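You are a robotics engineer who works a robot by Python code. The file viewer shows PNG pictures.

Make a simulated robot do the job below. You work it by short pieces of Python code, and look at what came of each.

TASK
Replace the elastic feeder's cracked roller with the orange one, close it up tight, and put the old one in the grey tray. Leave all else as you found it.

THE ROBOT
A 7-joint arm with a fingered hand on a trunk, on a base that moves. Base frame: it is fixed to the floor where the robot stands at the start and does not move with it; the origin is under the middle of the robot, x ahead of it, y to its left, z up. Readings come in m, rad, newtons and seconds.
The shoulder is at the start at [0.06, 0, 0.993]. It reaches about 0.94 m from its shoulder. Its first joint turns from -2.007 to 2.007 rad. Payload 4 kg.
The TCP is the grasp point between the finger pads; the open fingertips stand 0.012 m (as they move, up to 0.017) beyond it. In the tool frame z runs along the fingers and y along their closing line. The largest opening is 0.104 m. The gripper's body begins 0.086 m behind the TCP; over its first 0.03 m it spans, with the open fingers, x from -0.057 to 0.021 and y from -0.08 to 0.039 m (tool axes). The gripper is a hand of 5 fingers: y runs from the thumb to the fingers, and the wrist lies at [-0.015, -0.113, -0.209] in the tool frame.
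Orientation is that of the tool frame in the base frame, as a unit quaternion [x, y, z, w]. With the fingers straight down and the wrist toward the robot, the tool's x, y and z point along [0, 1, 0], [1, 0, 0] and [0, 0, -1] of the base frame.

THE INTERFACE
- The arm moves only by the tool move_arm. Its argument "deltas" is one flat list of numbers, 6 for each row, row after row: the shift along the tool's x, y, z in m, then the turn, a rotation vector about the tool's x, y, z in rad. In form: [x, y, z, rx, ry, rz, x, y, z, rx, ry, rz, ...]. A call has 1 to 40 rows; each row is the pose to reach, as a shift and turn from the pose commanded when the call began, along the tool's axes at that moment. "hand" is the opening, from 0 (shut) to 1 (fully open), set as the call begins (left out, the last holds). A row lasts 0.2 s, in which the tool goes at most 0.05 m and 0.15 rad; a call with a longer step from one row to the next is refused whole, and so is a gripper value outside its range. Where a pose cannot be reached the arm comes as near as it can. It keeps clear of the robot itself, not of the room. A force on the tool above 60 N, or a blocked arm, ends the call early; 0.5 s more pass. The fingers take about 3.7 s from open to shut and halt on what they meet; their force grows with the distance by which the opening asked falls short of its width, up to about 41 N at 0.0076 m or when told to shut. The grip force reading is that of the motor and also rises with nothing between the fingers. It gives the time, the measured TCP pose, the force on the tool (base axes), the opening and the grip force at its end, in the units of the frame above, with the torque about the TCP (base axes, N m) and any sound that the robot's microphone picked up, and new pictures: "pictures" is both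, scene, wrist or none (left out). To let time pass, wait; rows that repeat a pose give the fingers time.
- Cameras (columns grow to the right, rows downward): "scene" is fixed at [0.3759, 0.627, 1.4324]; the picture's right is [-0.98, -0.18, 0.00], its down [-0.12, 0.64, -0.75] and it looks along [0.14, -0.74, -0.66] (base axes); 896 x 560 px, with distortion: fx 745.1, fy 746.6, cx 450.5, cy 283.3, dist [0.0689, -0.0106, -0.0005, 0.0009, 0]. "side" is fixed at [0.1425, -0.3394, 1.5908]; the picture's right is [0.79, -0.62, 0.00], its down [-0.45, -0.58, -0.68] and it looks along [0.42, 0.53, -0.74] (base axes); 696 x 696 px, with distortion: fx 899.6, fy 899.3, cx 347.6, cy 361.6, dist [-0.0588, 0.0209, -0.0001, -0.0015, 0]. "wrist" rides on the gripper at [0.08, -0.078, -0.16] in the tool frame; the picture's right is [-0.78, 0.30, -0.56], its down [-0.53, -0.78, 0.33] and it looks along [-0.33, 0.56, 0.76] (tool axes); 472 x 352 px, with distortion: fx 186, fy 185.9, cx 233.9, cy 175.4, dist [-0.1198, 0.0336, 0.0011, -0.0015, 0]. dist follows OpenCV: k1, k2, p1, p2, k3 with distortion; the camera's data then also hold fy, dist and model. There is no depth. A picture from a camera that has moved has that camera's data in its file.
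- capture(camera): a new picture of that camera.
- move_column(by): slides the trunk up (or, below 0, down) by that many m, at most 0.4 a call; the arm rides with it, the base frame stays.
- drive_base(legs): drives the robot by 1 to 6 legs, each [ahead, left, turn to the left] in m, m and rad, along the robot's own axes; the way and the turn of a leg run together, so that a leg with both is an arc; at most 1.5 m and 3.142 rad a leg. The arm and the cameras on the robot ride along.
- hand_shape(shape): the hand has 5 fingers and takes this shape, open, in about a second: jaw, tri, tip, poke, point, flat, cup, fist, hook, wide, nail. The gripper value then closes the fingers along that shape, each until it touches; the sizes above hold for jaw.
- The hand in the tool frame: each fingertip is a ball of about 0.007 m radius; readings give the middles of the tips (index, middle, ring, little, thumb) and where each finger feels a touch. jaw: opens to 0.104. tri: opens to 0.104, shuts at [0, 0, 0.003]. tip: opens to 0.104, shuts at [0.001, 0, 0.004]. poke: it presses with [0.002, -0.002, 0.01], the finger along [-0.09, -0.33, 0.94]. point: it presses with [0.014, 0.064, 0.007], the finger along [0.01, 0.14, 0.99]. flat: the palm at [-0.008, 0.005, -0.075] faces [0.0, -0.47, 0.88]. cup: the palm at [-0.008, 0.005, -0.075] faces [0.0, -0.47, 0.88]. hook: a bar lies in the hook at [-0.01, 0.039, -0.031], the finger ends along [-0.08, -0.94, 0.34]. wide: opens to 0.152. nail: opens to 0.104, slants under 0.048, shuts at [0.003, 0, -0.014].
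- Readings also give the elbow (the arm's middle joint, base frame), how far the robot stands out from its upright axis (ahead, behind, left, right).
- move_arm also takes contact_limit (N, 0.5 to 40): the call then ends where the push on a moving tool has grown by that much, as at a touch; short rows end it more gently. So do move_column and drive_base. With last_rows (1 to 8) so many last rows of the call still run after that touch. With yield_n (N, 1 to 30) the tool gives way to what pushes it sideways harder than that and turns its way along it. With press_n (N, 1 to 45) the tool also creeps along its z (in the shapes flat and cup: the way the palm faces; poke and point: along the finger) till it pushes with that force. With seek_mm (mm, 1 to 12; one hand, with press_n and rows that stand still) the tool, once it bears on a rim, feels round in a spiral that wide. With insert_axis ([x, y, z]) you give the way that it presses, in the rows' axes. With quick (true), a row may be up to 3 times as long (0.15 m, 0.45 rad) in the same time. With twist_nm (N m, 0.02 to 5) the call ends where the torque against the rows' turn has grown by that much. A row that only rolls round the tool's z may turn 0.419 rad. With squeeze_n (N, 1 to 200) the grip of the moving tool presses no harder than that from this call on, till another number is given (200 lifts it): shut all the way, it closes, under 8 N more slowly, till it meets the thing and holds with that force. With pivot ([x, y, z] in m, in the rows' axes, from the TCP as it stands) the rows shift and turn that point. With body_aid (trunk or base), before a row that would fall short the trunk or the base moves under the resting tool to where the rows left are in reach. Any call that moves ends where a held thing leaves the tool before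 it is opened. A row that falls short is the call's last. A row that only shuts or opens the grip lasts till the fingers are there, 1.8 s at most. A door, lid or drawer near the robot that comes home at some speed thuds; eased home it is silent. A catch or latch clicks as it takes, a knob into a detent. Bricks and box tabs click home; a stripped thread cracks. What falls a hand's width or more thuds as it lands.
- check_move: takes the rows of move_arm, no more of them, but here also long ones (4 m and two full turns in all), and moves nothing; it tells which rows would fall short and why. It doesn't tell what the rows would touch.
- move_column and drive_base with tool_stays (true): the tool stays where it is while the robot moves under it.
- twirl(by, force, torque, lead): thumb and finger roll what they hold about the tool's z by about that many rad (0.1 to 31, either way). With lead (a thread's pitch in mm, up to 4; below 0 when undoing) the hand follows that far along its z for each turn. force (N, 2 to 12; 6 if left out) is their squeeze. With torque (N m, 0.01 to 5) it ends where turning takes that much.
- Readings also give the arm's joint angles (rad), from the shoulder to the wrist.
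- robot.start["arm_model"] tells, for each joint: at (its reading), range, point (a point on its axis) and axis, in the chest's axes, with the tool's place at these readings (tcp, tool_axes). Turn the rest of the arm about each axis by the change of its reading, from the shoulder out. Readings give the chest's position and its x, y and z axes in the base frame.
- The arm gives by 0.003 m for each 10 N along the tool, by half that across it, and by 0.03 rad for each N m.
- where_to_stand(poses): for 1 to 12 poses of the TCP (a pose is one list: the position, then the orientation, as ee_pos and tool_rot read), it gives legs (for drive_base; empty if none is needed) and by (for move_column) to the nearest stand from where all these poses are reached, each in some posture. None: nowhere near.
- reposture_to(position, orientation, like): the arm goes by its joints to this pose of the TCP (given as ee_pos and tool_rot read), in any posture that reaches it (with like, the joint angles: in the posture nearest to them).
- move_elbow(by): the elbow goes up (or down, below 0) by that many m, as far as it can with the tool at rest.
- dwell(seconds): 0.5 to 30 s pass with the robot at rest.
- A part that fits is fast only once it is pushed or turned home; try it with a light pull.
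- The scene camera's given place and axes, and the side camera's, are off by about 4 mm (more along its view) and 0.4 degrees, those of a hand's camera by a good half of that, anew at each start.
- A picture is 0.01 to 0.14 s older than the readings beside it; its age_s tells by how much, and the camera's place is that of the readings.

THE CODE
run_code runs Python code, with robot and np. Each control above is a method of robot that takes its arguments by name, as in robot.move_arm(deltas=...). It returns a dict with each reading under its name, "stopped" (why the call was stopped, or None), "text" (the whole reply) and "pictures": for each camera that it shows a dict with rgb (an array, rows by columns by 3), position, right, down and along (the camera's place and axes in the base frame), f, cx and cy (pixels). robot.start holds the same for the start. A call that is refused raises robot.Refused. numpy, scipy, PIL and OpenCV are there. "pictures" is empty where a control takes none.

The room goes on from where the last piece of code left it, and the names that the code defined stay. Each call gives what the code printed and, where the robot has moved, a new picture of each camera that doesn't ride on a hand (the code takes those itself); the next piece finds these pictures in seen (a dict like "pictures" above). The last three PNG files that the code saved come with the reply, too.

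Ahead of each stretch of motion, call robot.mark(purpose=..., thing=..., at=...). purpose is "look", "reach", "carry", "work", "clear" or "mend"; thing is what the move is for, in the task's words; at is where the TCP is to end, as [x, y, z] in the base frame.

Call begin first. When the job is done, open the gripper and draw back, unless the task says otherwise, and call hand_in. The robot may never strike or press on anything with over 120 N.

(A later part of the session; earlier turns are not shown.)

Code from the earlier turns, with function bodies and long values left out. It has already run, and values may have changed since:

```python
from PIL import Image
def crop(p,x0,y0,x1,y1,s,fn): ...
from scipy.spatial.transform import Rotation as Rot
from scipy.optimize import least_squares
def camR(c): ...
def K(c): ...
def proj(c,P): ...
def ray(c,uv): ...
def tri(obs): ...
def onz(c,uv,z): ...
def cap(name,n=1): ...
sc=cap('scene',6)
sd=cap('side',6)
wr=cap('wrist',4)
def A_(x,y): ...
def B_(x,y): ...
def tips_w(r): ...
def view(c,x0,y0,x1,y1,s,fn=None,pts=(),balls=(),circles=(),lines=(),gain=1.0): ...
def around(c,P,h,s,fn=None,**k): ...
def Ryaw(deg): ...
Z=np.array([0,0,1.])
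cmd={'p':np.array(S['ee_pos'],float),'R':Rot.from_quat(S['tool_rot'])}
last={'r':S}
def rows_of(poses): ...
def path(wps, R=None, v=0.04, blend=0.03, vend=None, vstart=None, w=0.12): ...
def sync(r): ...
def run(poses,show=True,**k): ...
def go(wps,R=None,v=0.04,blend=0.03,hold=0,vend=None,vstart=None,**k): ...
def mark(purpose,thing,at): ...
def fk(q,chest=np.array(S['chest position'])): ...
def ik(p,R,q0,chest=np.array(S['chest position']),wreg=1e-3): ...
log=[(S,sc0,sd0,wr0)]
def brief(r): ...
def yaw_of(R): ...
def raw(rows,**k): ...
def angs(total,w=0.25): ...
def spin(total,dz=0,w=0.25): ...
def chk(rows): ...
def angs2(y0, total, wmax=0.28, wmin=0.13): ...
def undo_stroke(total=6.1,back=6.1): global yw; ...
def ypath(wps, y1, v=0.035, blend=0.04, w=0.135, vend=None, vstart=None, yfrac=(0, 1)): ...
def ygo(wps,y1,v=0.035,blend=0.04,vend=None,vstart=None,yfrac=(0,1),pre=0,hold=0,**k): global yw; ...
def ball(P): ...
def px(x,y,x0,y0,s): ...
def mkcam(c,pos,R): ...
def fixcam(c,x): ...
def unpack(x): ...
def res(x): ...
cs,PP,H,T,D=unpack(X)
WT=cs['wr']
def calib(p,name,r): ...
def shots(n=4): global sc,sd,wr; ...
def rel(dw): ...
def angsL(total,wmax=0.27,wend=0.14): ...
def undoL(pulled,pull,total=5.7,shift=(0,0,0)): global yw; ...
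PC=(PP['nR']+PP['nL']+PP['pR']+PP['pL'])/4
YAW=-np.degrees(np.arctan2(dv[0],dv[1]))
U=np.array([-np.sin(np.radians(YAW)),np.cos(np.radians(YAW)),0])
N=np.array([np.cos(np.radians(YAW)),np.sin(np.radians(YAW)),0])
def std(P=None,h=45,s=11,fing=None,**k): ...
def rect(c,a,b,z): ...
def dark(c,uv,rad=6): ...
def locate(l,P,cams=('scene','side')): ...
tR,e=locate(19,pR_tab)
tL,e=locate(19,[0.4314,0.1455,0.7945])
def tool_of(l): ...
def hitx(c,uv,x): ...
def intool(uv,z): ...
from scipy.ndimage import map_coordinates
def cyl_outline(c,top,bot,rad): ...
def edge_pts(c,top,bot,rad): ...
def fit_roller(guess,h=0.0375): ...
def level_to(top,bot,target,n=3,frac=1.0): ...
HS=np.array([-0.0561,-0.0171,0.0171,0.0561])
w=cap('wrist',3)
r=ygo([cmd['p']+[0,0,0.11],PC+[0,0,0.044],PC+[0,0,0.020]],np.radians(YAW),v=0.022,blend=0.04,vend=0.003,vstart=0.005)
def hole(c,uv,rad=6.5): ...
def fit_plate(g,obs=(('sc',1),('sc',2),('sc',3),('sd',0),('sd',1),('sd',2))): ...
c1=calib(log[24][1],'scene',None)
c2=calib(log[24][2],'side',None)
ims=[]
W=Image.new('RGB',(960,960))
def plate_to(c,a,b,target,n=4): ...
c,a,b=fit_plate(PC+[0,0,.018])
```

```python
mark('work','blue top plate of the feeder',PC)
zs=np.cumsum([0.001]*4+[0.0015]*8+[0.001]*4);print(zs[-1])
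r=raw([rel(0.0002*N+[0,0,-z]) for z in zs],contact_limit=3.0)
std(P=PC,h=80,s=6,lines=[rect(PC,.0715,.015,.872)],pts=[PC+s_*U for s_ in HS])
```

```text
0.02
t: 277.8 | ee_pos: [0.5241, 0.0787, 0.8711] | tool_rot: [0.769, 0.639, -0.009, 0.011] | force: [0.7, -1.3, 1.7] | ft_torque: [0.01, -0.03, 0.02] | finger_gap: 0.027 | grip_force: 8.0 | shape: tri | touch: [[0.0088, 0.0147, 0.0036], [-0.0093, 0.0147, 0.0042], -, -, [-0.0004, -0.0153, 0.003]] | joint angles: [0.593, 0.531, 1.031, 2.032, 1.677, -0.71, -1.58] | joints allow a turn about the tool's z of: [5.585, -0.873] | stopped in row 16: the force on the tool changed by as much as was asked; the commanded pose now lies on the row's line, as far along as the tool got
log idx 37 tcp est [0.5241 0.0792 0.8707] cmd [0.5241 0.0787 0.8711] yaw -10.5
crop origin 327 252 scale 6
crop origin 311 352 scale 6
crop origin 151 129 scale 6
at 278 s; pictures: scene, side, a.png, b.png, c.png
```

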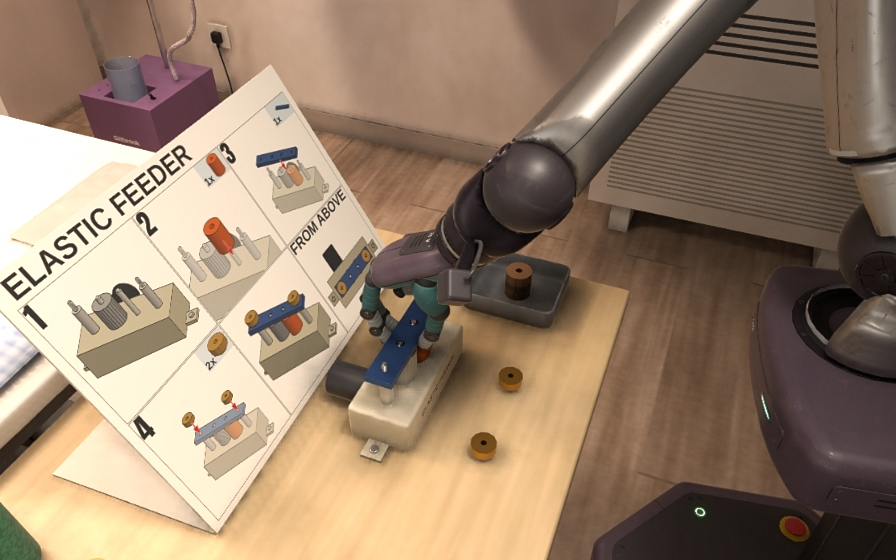

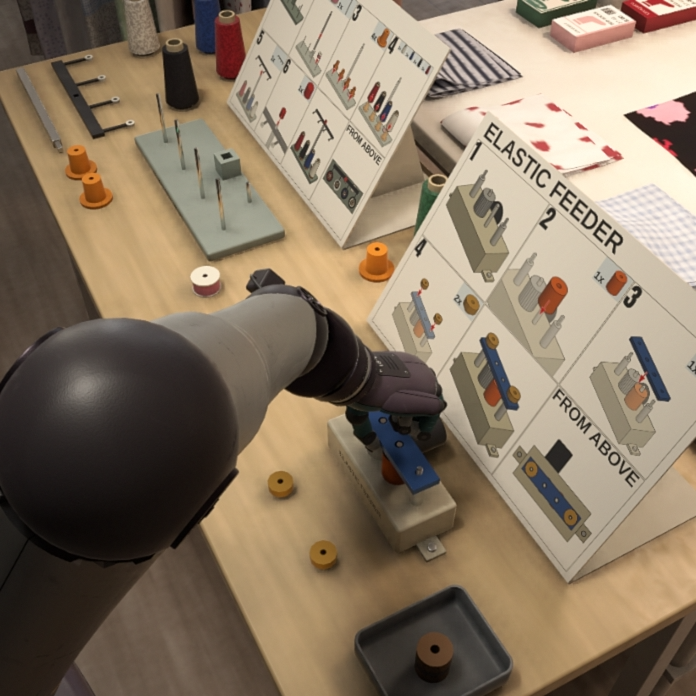

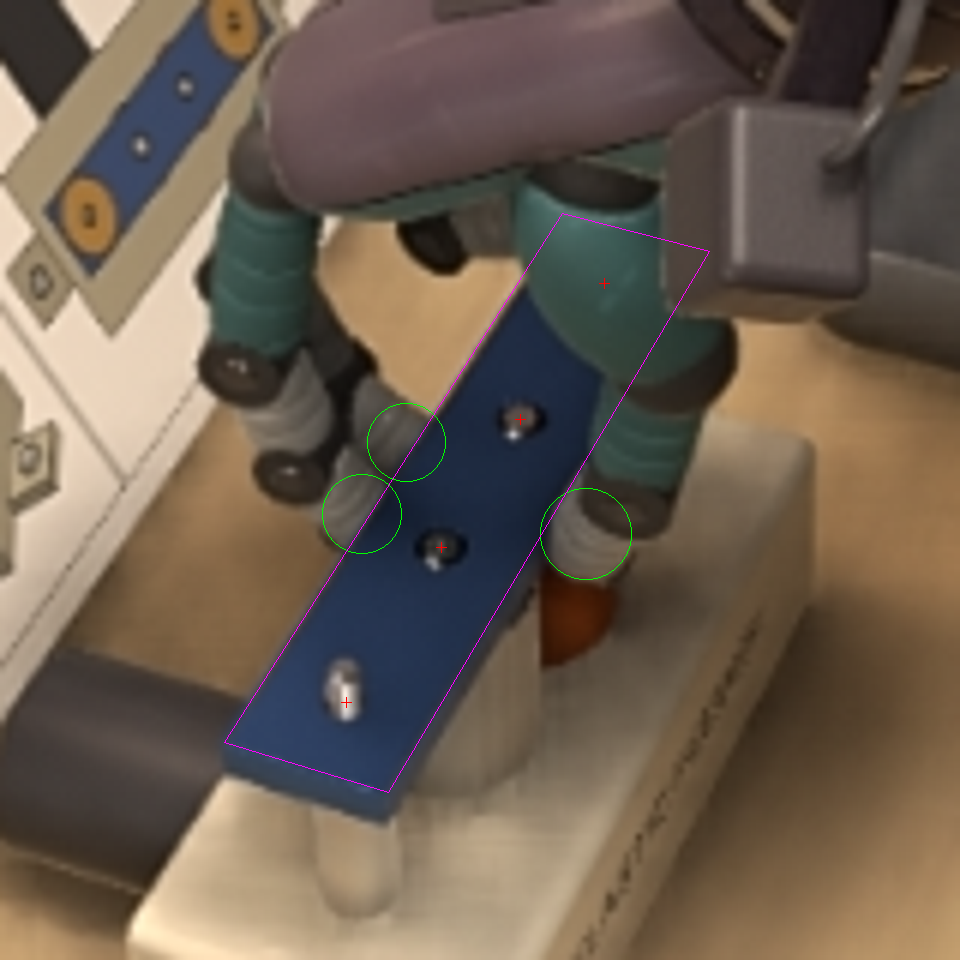

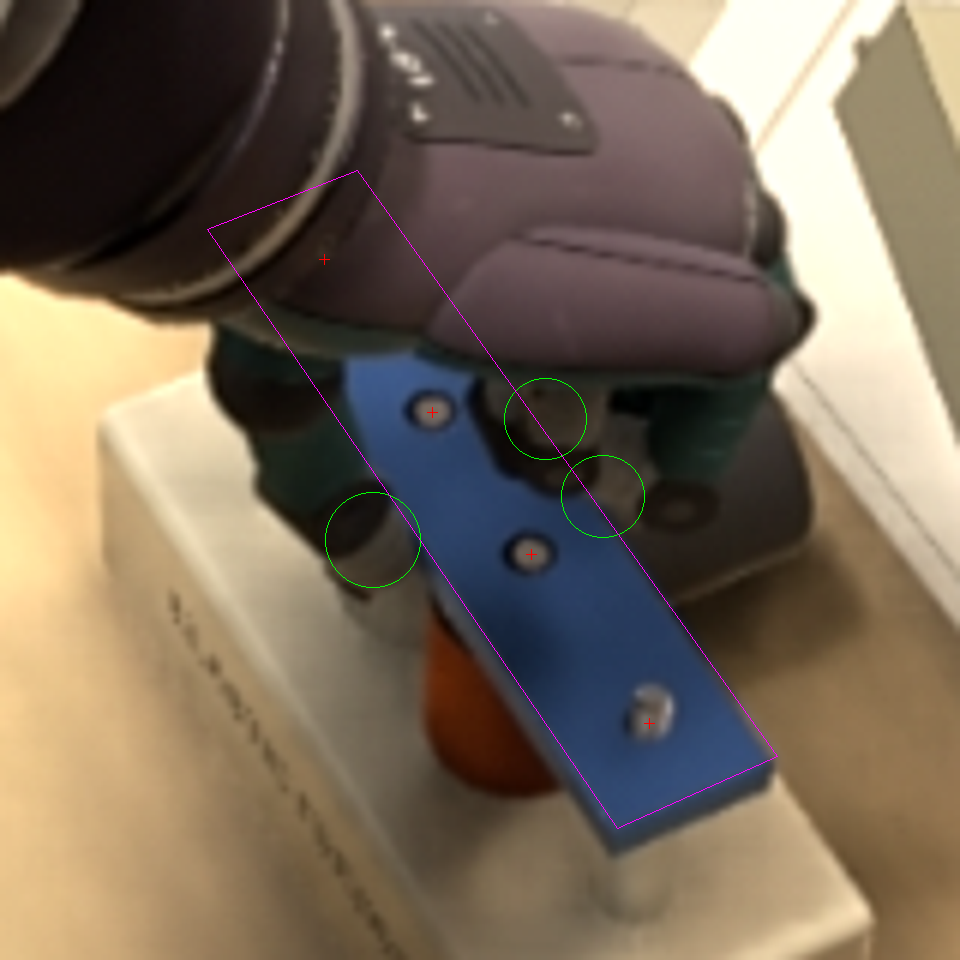

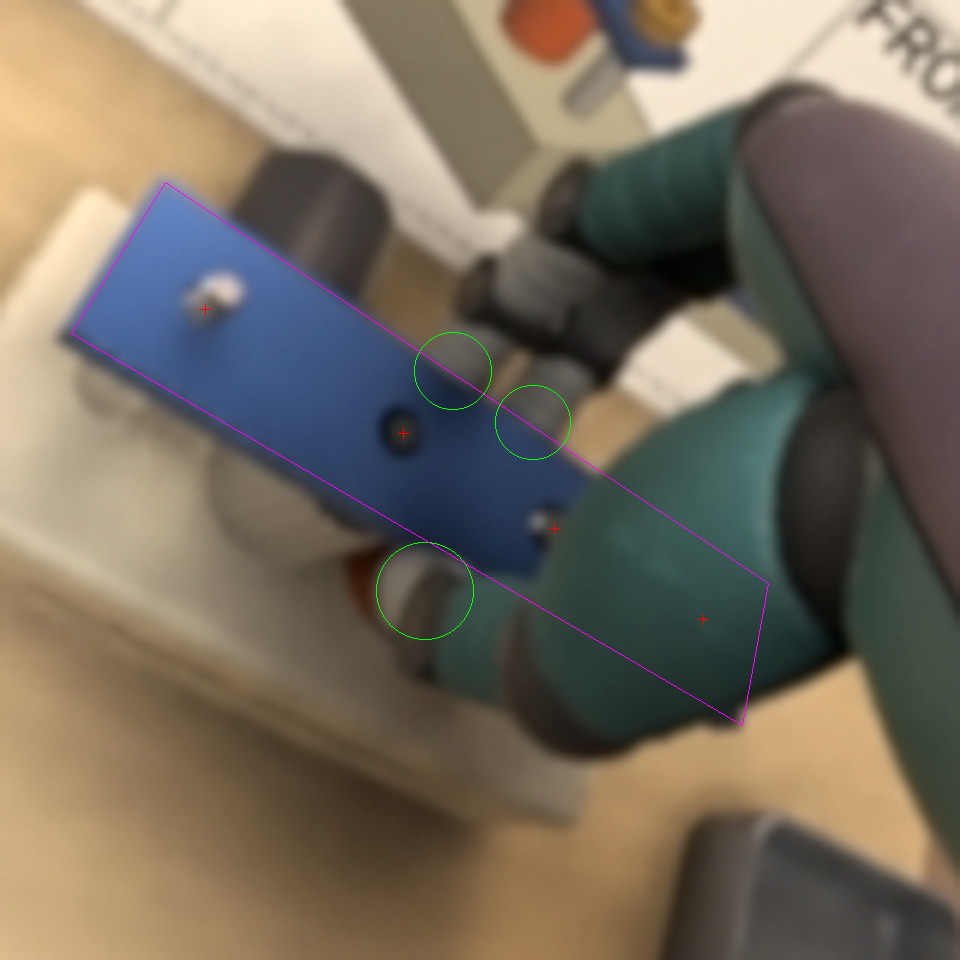

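```python
tR,e=locate(37,tR);print(tR,e)
tL,e=locate(37,tL);print(tL,e)
mark('clear','blue top plate of the feeder',cmd['p'])
raw([[0]*6],hand=0.42)
gN=np.array([*tL[:2],0.7937])
mark('reach','left thumb nut of the feeder',gN)
r=ygo([cmd['p']+[0,0,0.04],[*gN[:2],0.905],gN+[0,0,0.008]],np.radians(5),v=0.024,blend=0.035,vend=0.002)
def nut_in_tool(ztop,guess):
    w=calib(cap('wrist',4),'wrist',last['r'])
    uv=dark(w,proj(w,guess)[0],5);P=onz(w,uv,ztop)
    d=P-w['tcp'];print('tcp',w['tcp'].round(4),'nut by wrist',P.round(4),'nut-tcp mm',(d*1e3).round(1),'cmd-tcp',((cmd['p']-w['tcp'])*1e3).round(1),'uv',uv.round(1));return d
d=nut_in_tool(tL[2],tL)
std(P=tL,pts=[tL],circles=[(tL,.014)])
around(sc,PC,70,7,'b.png',lines=[rect(PC,.0715,.015,.872)])
```

```text
[0.41374482 0.04745749 0.7943565 ] [array([0.27, 0.13]), array([ 0.29, -0.17])]
[0.42957513 0.14531968 0.7944714 ] [array([0.2, 0.1]), array([ 0.18, -0.1 ])]
t: 279.5 | ee_pos: [0.5243, 0.0782, 0.8693] | tool_rot: [0.769, 0.639, -0.009, 0.011] | force: [0.4, 0.3, -0.1] | mean force: [0.25, -0.1, 0.38] | ft_torque: [-0.02, -0.04, 0.03] | finger_gap: 0.0425 | grip_force: 0.0 | shape: tri | joint angles: [0.593, 0.531, 1.03, 2.033, 1.674, -0.709, -1.578] | joints allow a turn about the tool's z of: [5.585, -0.873]
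13 rows; every row is in reach
t: 282.6 | ee_pos: [0.4272, 0.1435, 0.7989] | tool_rot: [0.675, 0.737, -0.002, 0.0] | force: [0.3, 0.8, 0.0] | ft_torque: [-0.02, 0.03, -0.01] | finger_gap: 0.0425 | grip_force: 0.1 | shape: tri | joint angles: [0.429, 0.586, 0.984, 2.314, 1.206, -0.653, -1.14] | joints allow a turn about the tool's z of: [5.76, -4.189]
tcp [0.4275 0.1436 0.7988] nut by wrist [0.4295 0.1443 0.7945] nut-tcp mm [ 2.   0.7 -4.3] cmd-tcp [2.1 1.7 2.9] uv [227.1 208.2]
log idx 38 tcp est [0.4275 0.1436 0.7988] cmd [0.4296 0.1453 0.8017] yaw 5.0
crop origin 438 397 scale 11
crop origin 235 436 scale 11
crop origin 181 163 scale 11
crop origin 337 262 scale 7
at 283 s; pictures: scene, side, a.png, c.png, b.png
```

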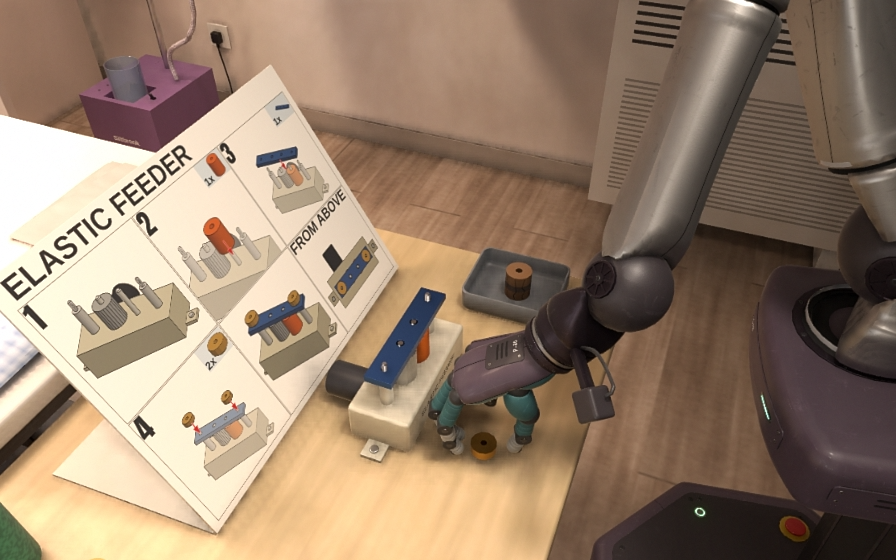

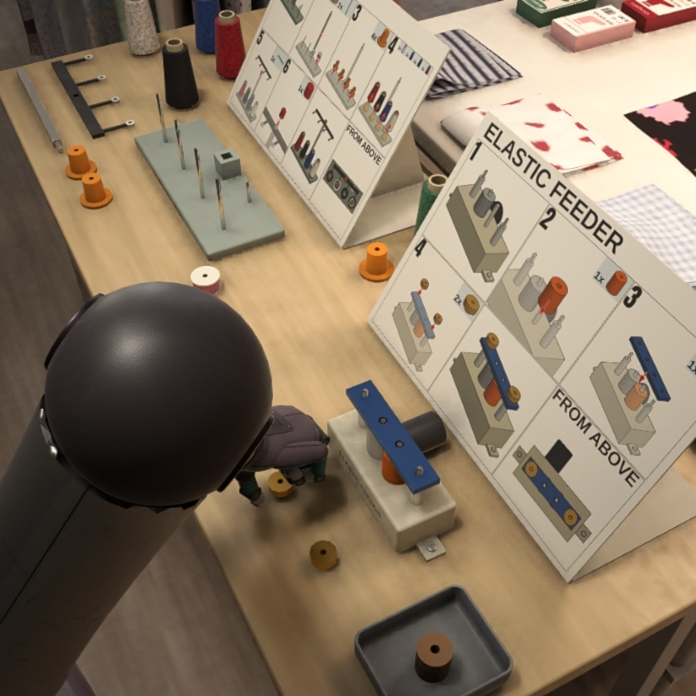

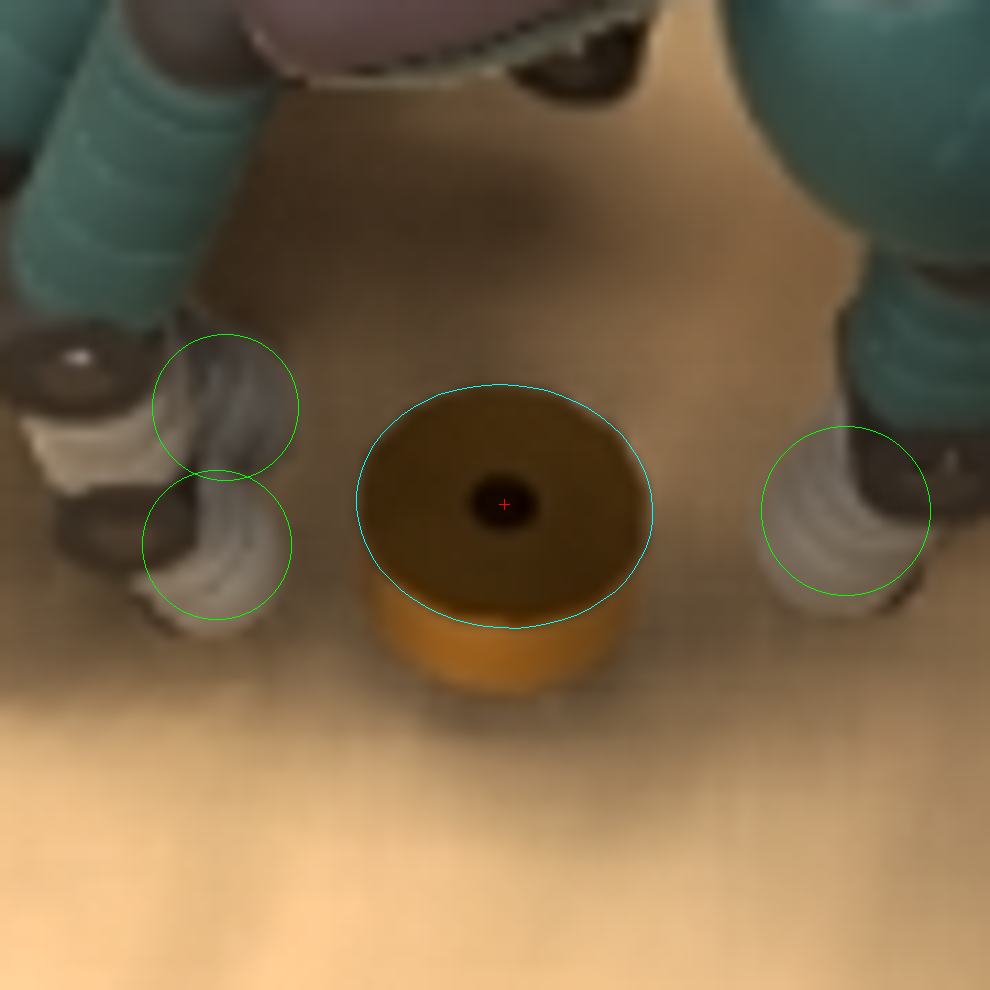

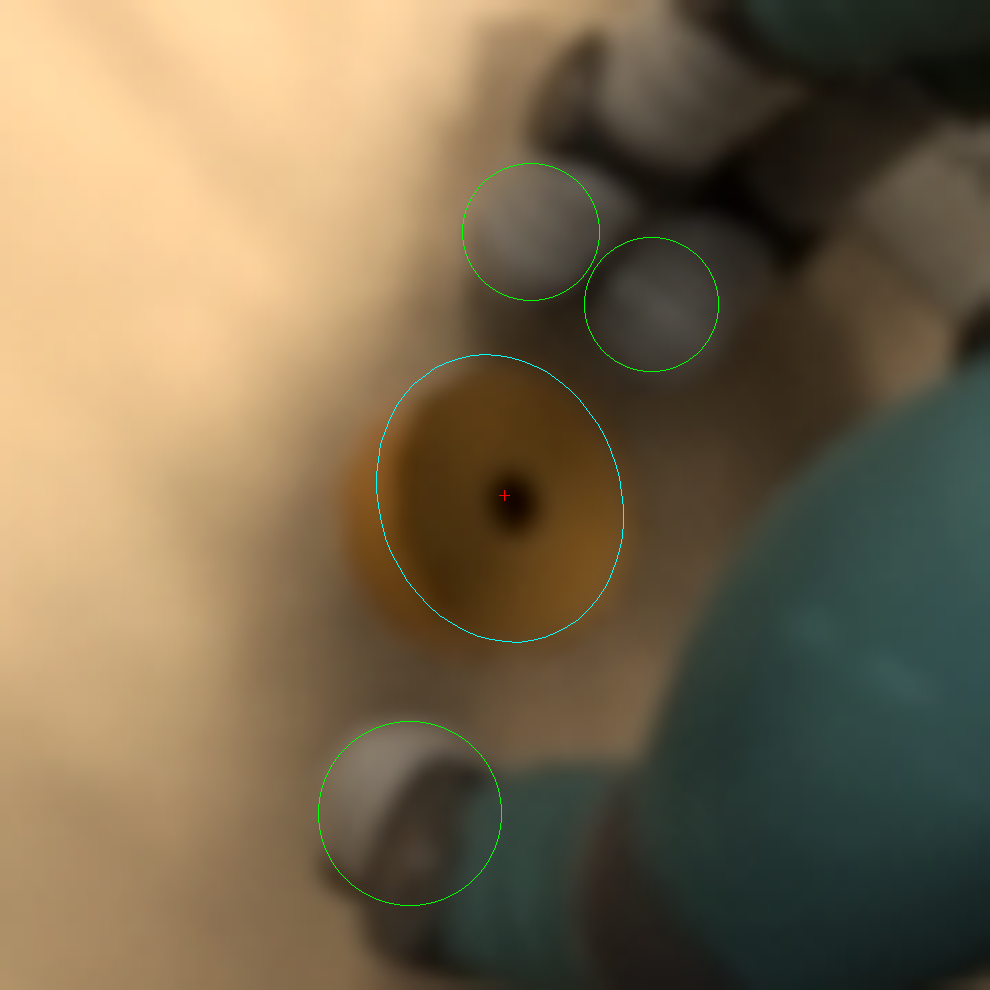

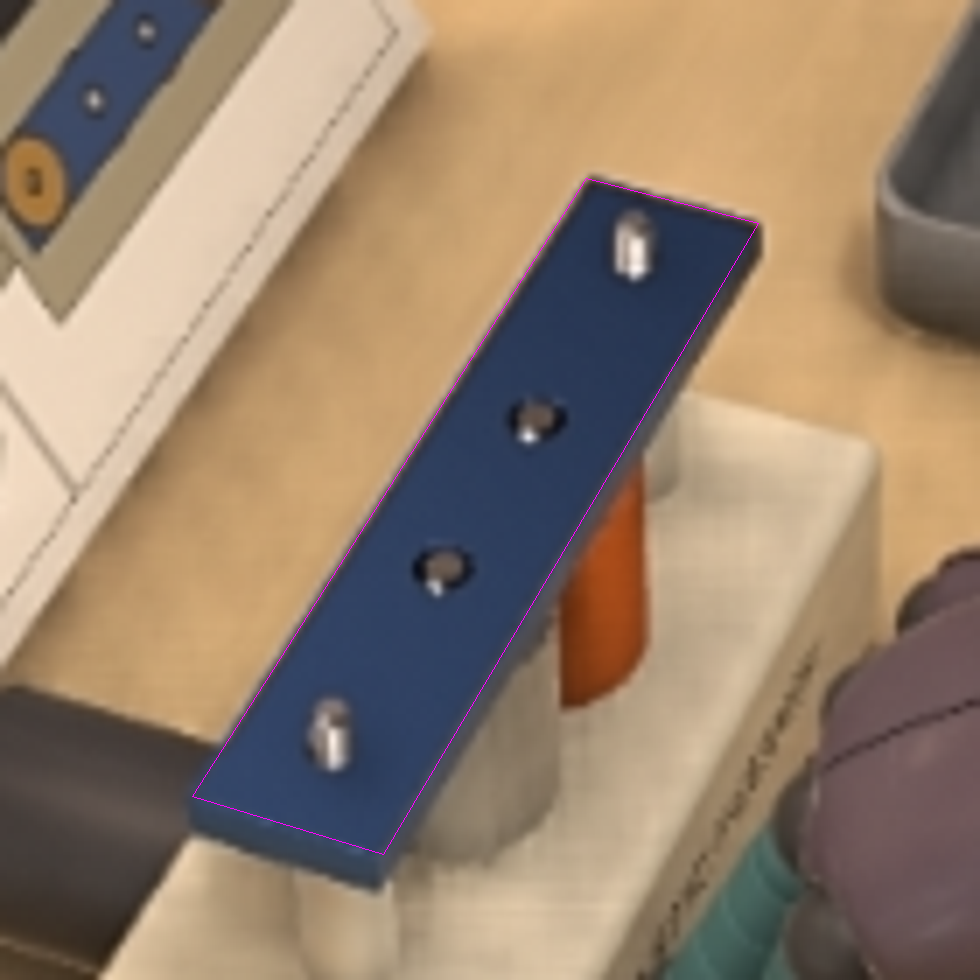

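```python
dd=np.array([0.0008,0.0008,-0.0052])
raw([rel(dd*k/3) for k in (1,2,3)],hand=0.33)
d=nut_in_tool(tL[2],tL);d[2]-=0.0010
if np.abs(d).max()>0.0013:
    raw([rel(d*0.8)]);d=nut_in_tool(tL[2],tL)
r=raw([[0]*6],hand=0.0,squeeze_n=7)
std(P=tL,pts=[tL],circles=[(tL,.014),(tL-[0,0,.01],.014)])
```

```text
t: 283.7 | ee_pos: [0.4276, 0.1442, 0.7938] | tool_rot: [0.676, 0.737, -0.002, 0.0] | force: [0.3, 0.2, -0.4] | ft_torque: [-0.01, 0.02, 0.0] | finger_gap: 0.0351 | grip_force: 0.0 | shape: tri | joint angles: [0.417, 0.609, 0.974, 2.309, 1.18, -0.667, -1.124] | joints allow a turn about the tool's z of: [5.76, -4.363]
tcp [0.4282 0.1444 0.7936] nut by wrist [0.429  0.1442 0.7945] nut-tcp mm [ 0.7 -0.2  0.9] cmd-tcp [2.1 1.8 2.9] uv [229.9 208.8]
t: 285.4 | ee_pos: [0.4274, 0.1442, 0.7939] | tool_rot: [0.676, 0.737, -0.002, 0.0] | force: [-0.1, 0.1, 0.5] | mean force: [0.02, -0.11, 0.18] | ft_torque: [-0.02, 0.03, -0.02] | finger_gap: 0.0217 | grip_force: 4.9 | shape: tri | touch: [[0.0068, 0.012, 0.004], [-0.0044, 0.0119, 0.0037], -, -, [0.0013, -0.0133, 0.0029]] | joint angles: [0.417, 0.609, 0.974, 2.309, 1.18, -0.667, -1.124] | joints allow a turn about the tool's z of: [5.76, -4.363]
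log idx 39 tcp est [0.4281 0.1444 0.7937] cmd [0.4304 0.1461 0.7965] yaw 5.0
crop origin 438 397 scale 11
crop origin 235 436 scale 11
crop origin 184 163 scale 11
at 285 s; pictures: scene, side, a.png, b.png, c.png
```

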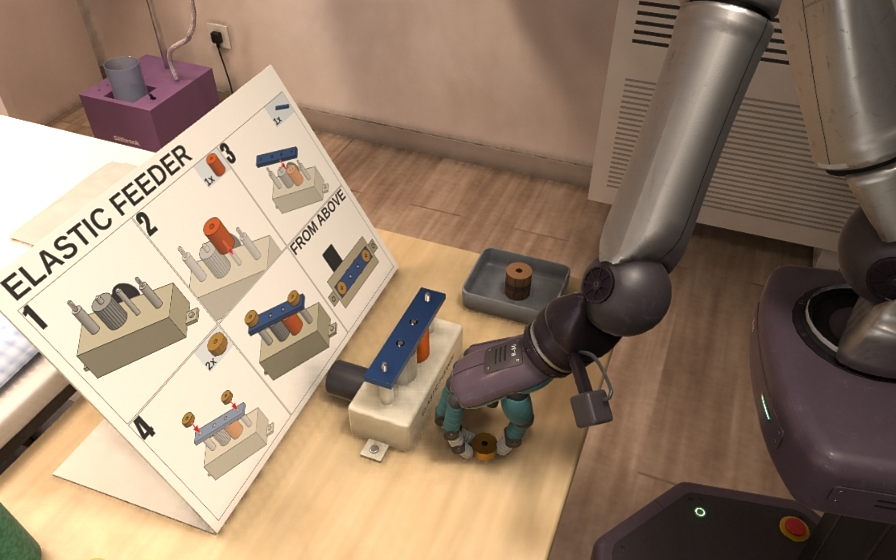

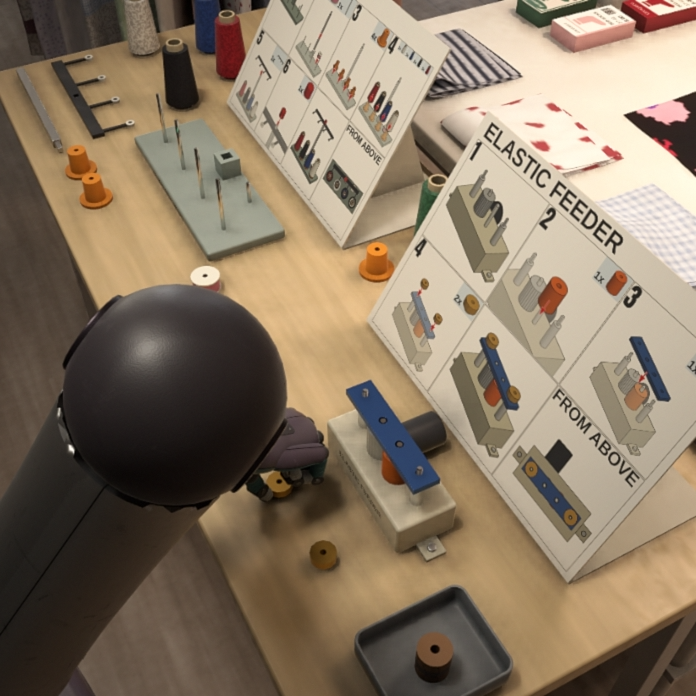

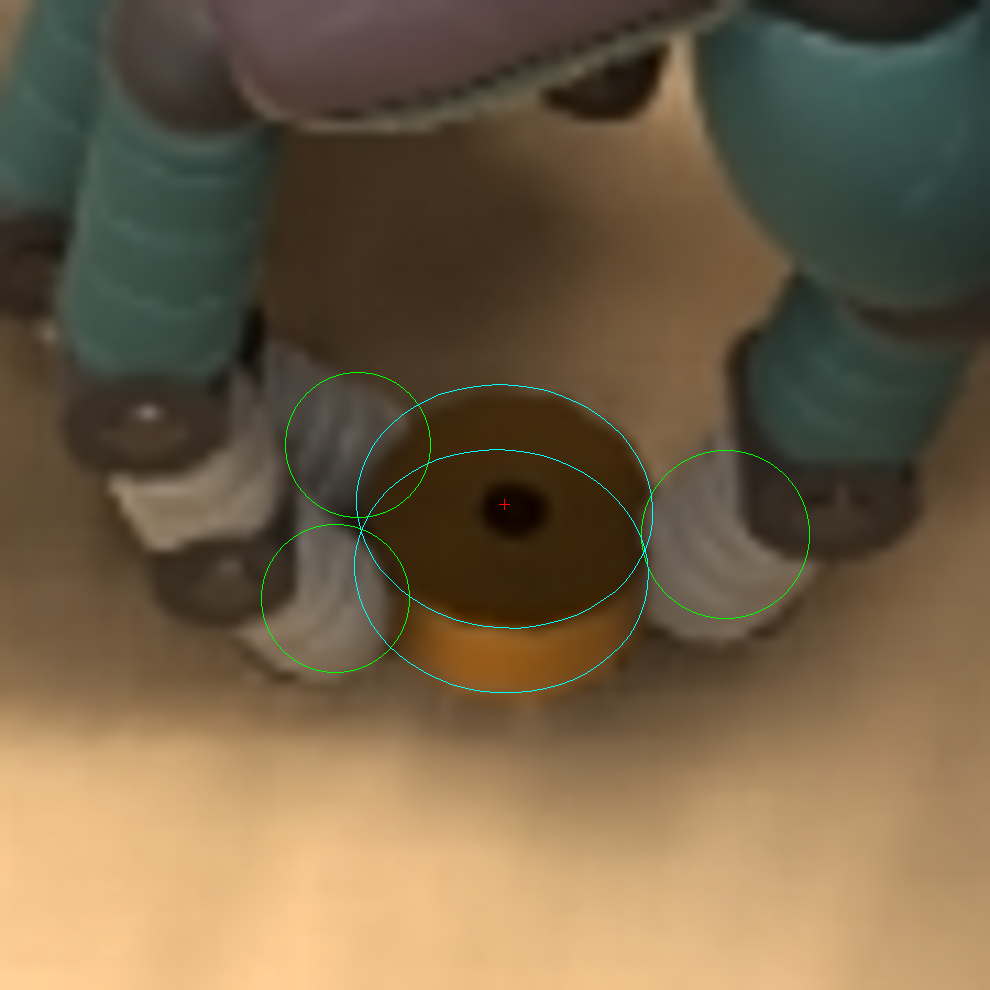

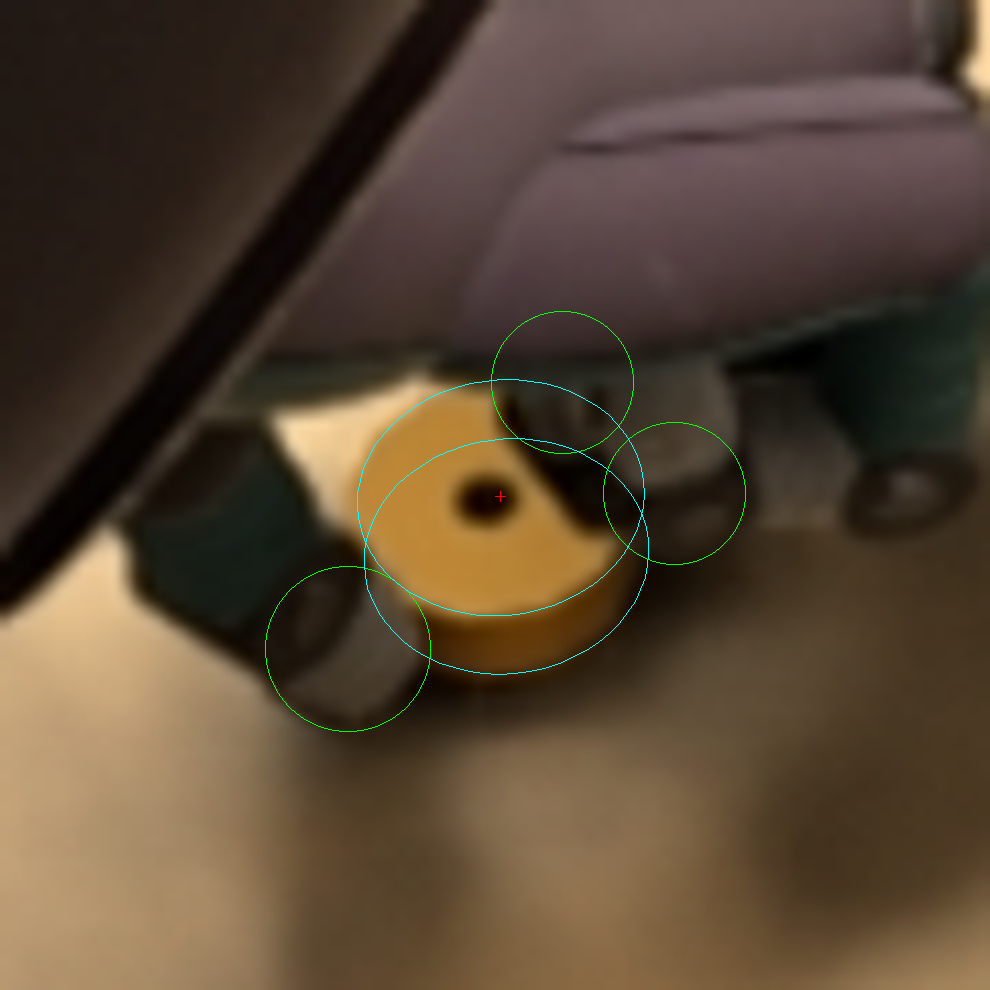

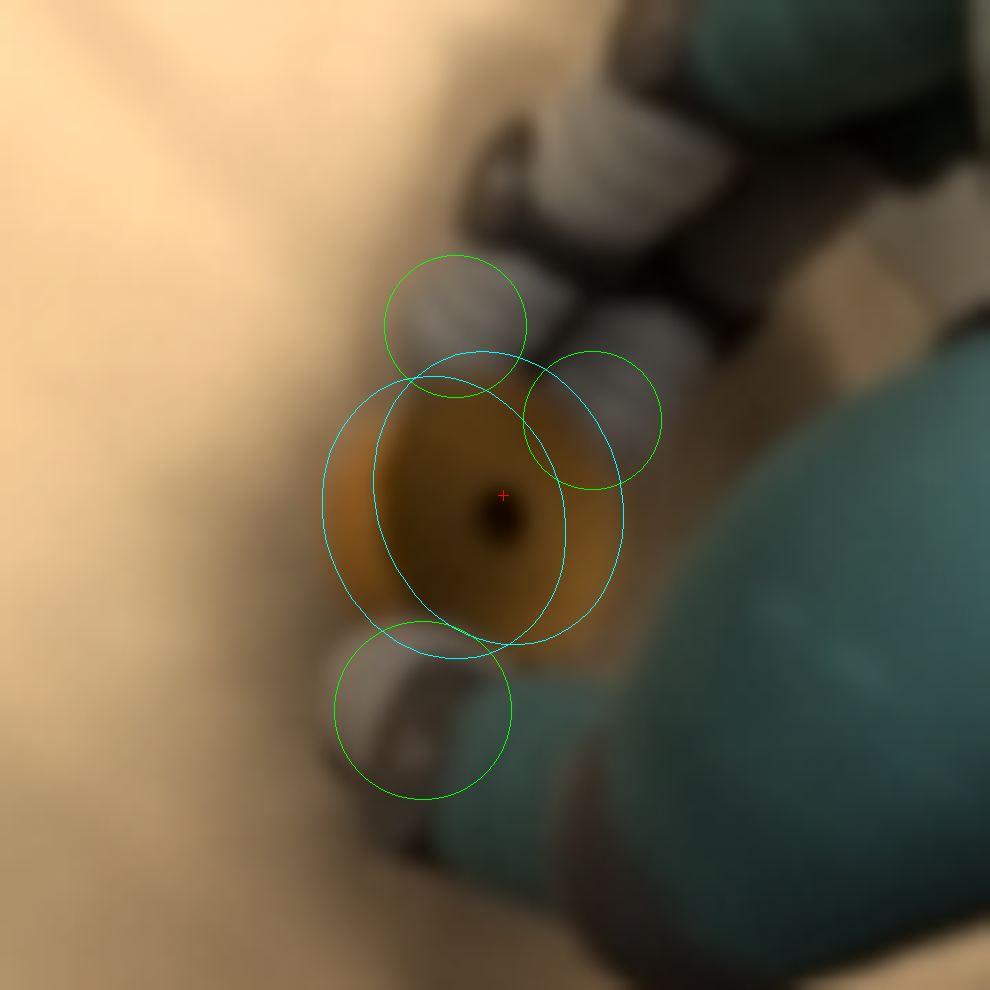

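```python
cmd['p']=wr['tcp'].copy()
sL=np.array([*PP['nL'][:2],0.0]);sR=np.array([*PP['nR'][:2],0.0])
mark('carry','left thumb nut of the feeder',sL+[0,0,0.890])
r=ygo([cmd['p']+[0,0,0.12],sL+[0,0,0.922],sL+[0,0,0.899]],np.radians(15),v=0.022,blend=0.04,vend=0.002,vstart=0.005)
g=sL+[0,0,0.900]
std(P=g,pts=[g],circles=[(g,.014),(g-[0,0,.01],.014)])
```

```text
13 rows; every row is in reach
t: 288.5 | ee_pos: [0.5364, 0.1337, 0.8993] | tool_rot: [0.61, 0.793, -0.002, -0.002] | force: [0.2, 1.5, -1.0] | ft_torque: [0.0, 0.01, 0.03] | finger_gap: 0.0194 | grip_force: 4.9 | shape: tri | touch: [[0.0061, 0.0121, 0.0038], [-0.0058, 0.0118, 0.0042], -, -, [0.0009, -0.0128, 0.0026]] | joint angles: [0.674, 0.588, 1.168, 1.936, 1.915, -0.55, -2.194] | joints allow a turn about the tool's z of: [5.934, -0.524]
log idx 40 tcp est [0.5365 0.1343 0.8993] cmd [0.5348 0.133  0.899 ] yaw 15.0
crop origin 338 304 scale 11
crop origin 320 332 scale 11
crop origin 184 166 scale 11
at 289 s; pictures: scene, side, a.png, b.png, c.png
```

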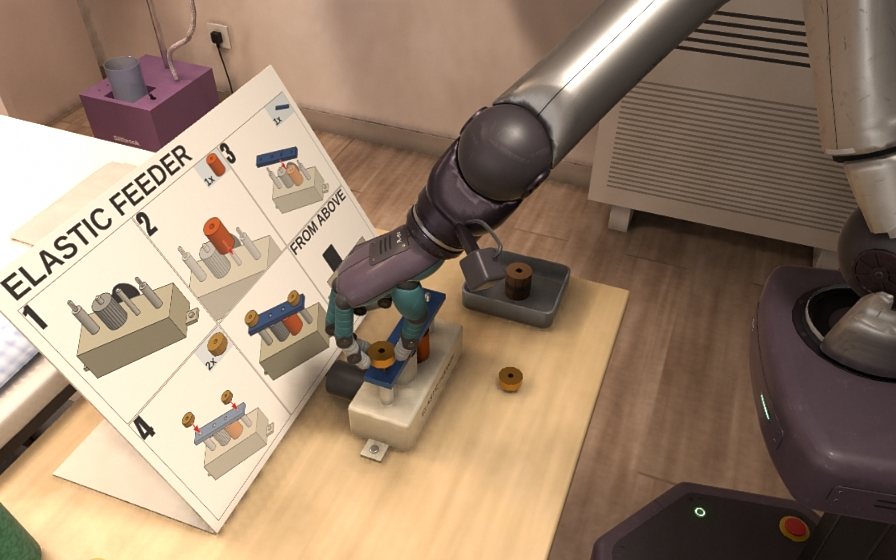

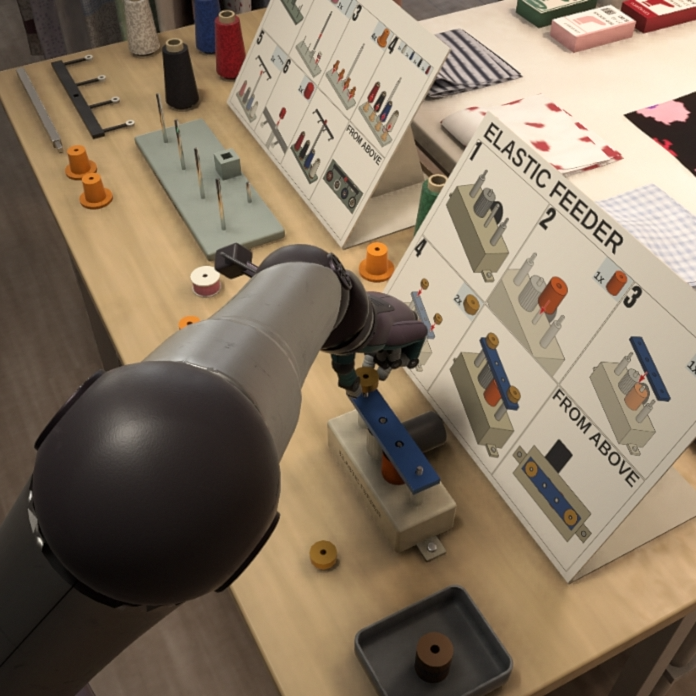

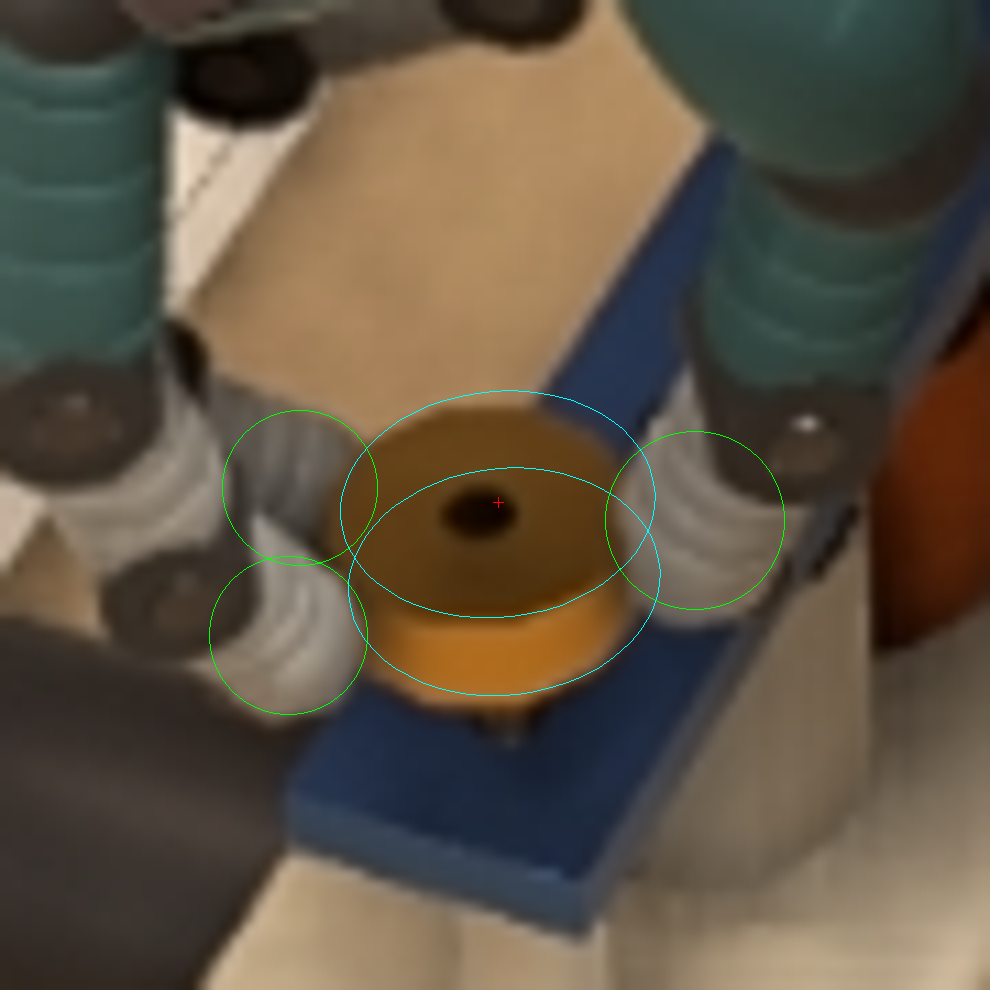

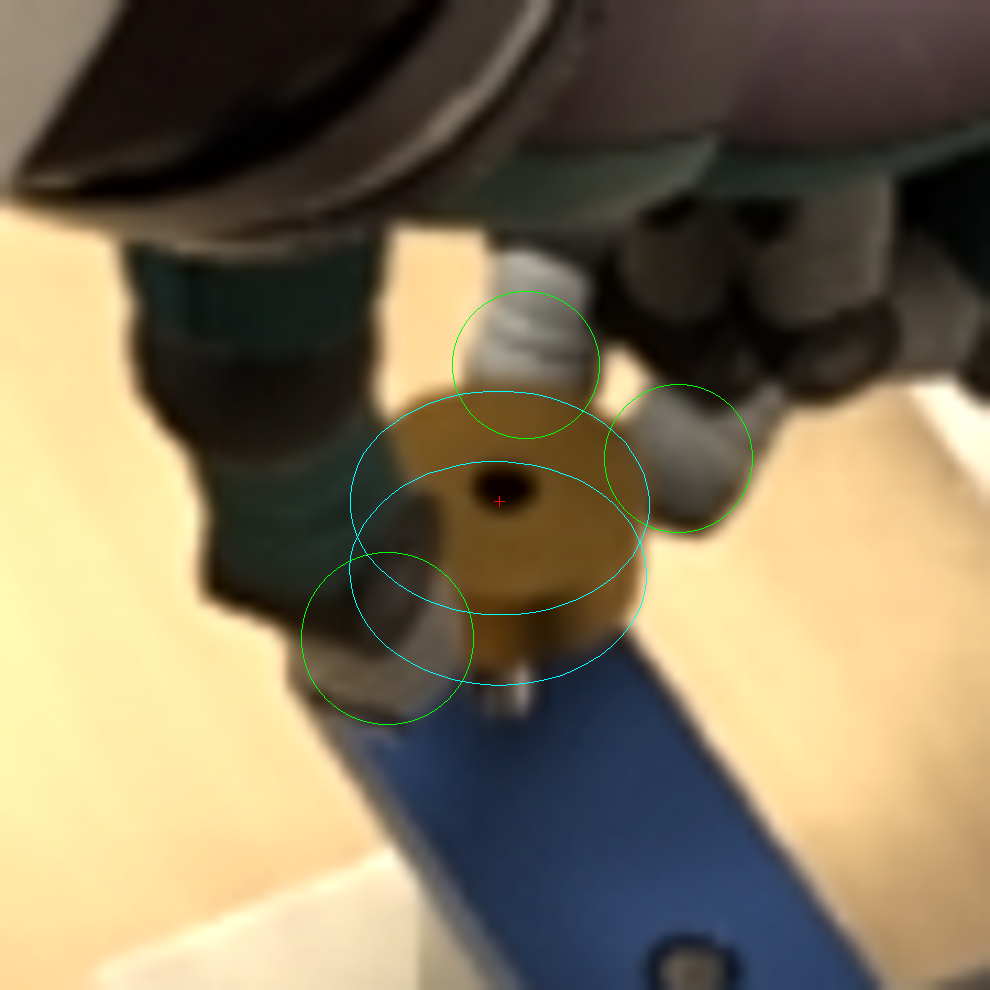

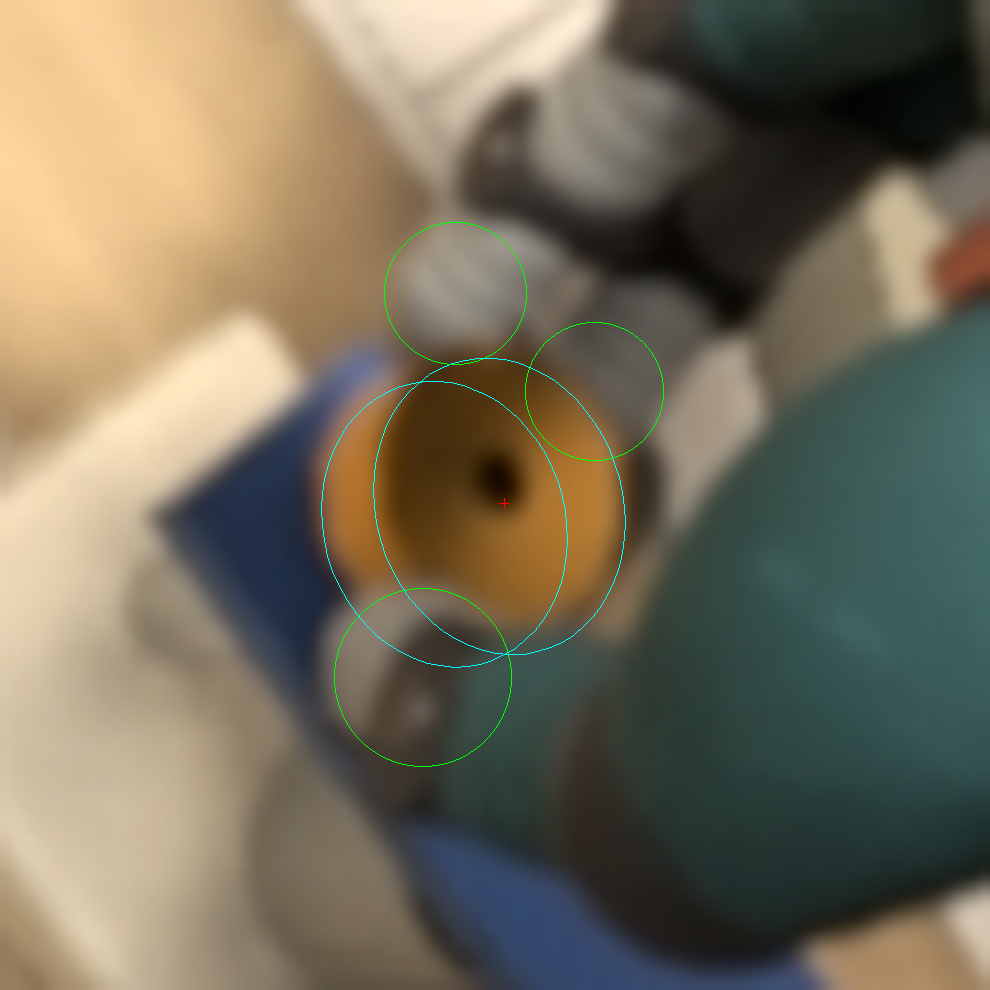

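```python
oL,e=locate(0,PP['nL']);print('orig L',oL.round(4),e)
oR,e=locate(0,PP['nR']);print('orig R',oR.round(4),e)
def nutpos(g,o):
    a=calib(cap('scene',4),'scene',None);b=calib(cap('side',4),'side',None)
    P,e=tri([(a,dark(a,proj(a,g)[0])),(b,dark(b,proj(b,g)[0]))]);print('nut',P.round(4),'off mm',((P-o)*1e3).round(2),e);return P
P=nutpos(g+[0.0015,0.001,0],oL)
d=np.array([*oL[:2],0.8970])-P
raw([rel(d*k/3) for k in (1,2,3)])
P=nutpos(P+d,oL)
```

```text
orig L [0.5348 0.1331 0.8875] [array([0.05, 0.03]), array([ 0.05, -0.03])]
orig R [0.5143 0.0226 0.8873] [array([0.16, 0.09]), array([ 0.17, -0.13])]
nut [0.5361 0.1343 0.8997] off mm [ 1.32  1.25 12.23] [array([-0.16, -0.1 ]), array([-0.14,  0.11])]
t: 289.7 | ee_pos: [0.5347, 0.1317, 0.8972] | tool_rot: [0.61, 0.793, -0.002, -0.002] | force: [0.1, -0.2, -0.7] | ft_torque: [0.0, 0.0, 0.01] | finger_gap: 0.0195 | grip_force: 5.5 | shape: tri | touch: [[0.0071, 0.0121, 0.0047], [-0.0059, 0.0114, 0.0043], -, -, [0.0004, -0.0125, 0.0026]] | joint angles: [0.675, 0.586, 1.161, 1.946, 1.904, -0.539, -2.183] | joints allow a turn about the tool's z of: [5.934, -0.524]
nut [0.5348 0.1325 0.8965] off mm [-0.04 -0.6   9.01] [array([-0.05, -0.03]), array([-0.04,  0.03])]
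at 290 s; pictures: scene, side
```

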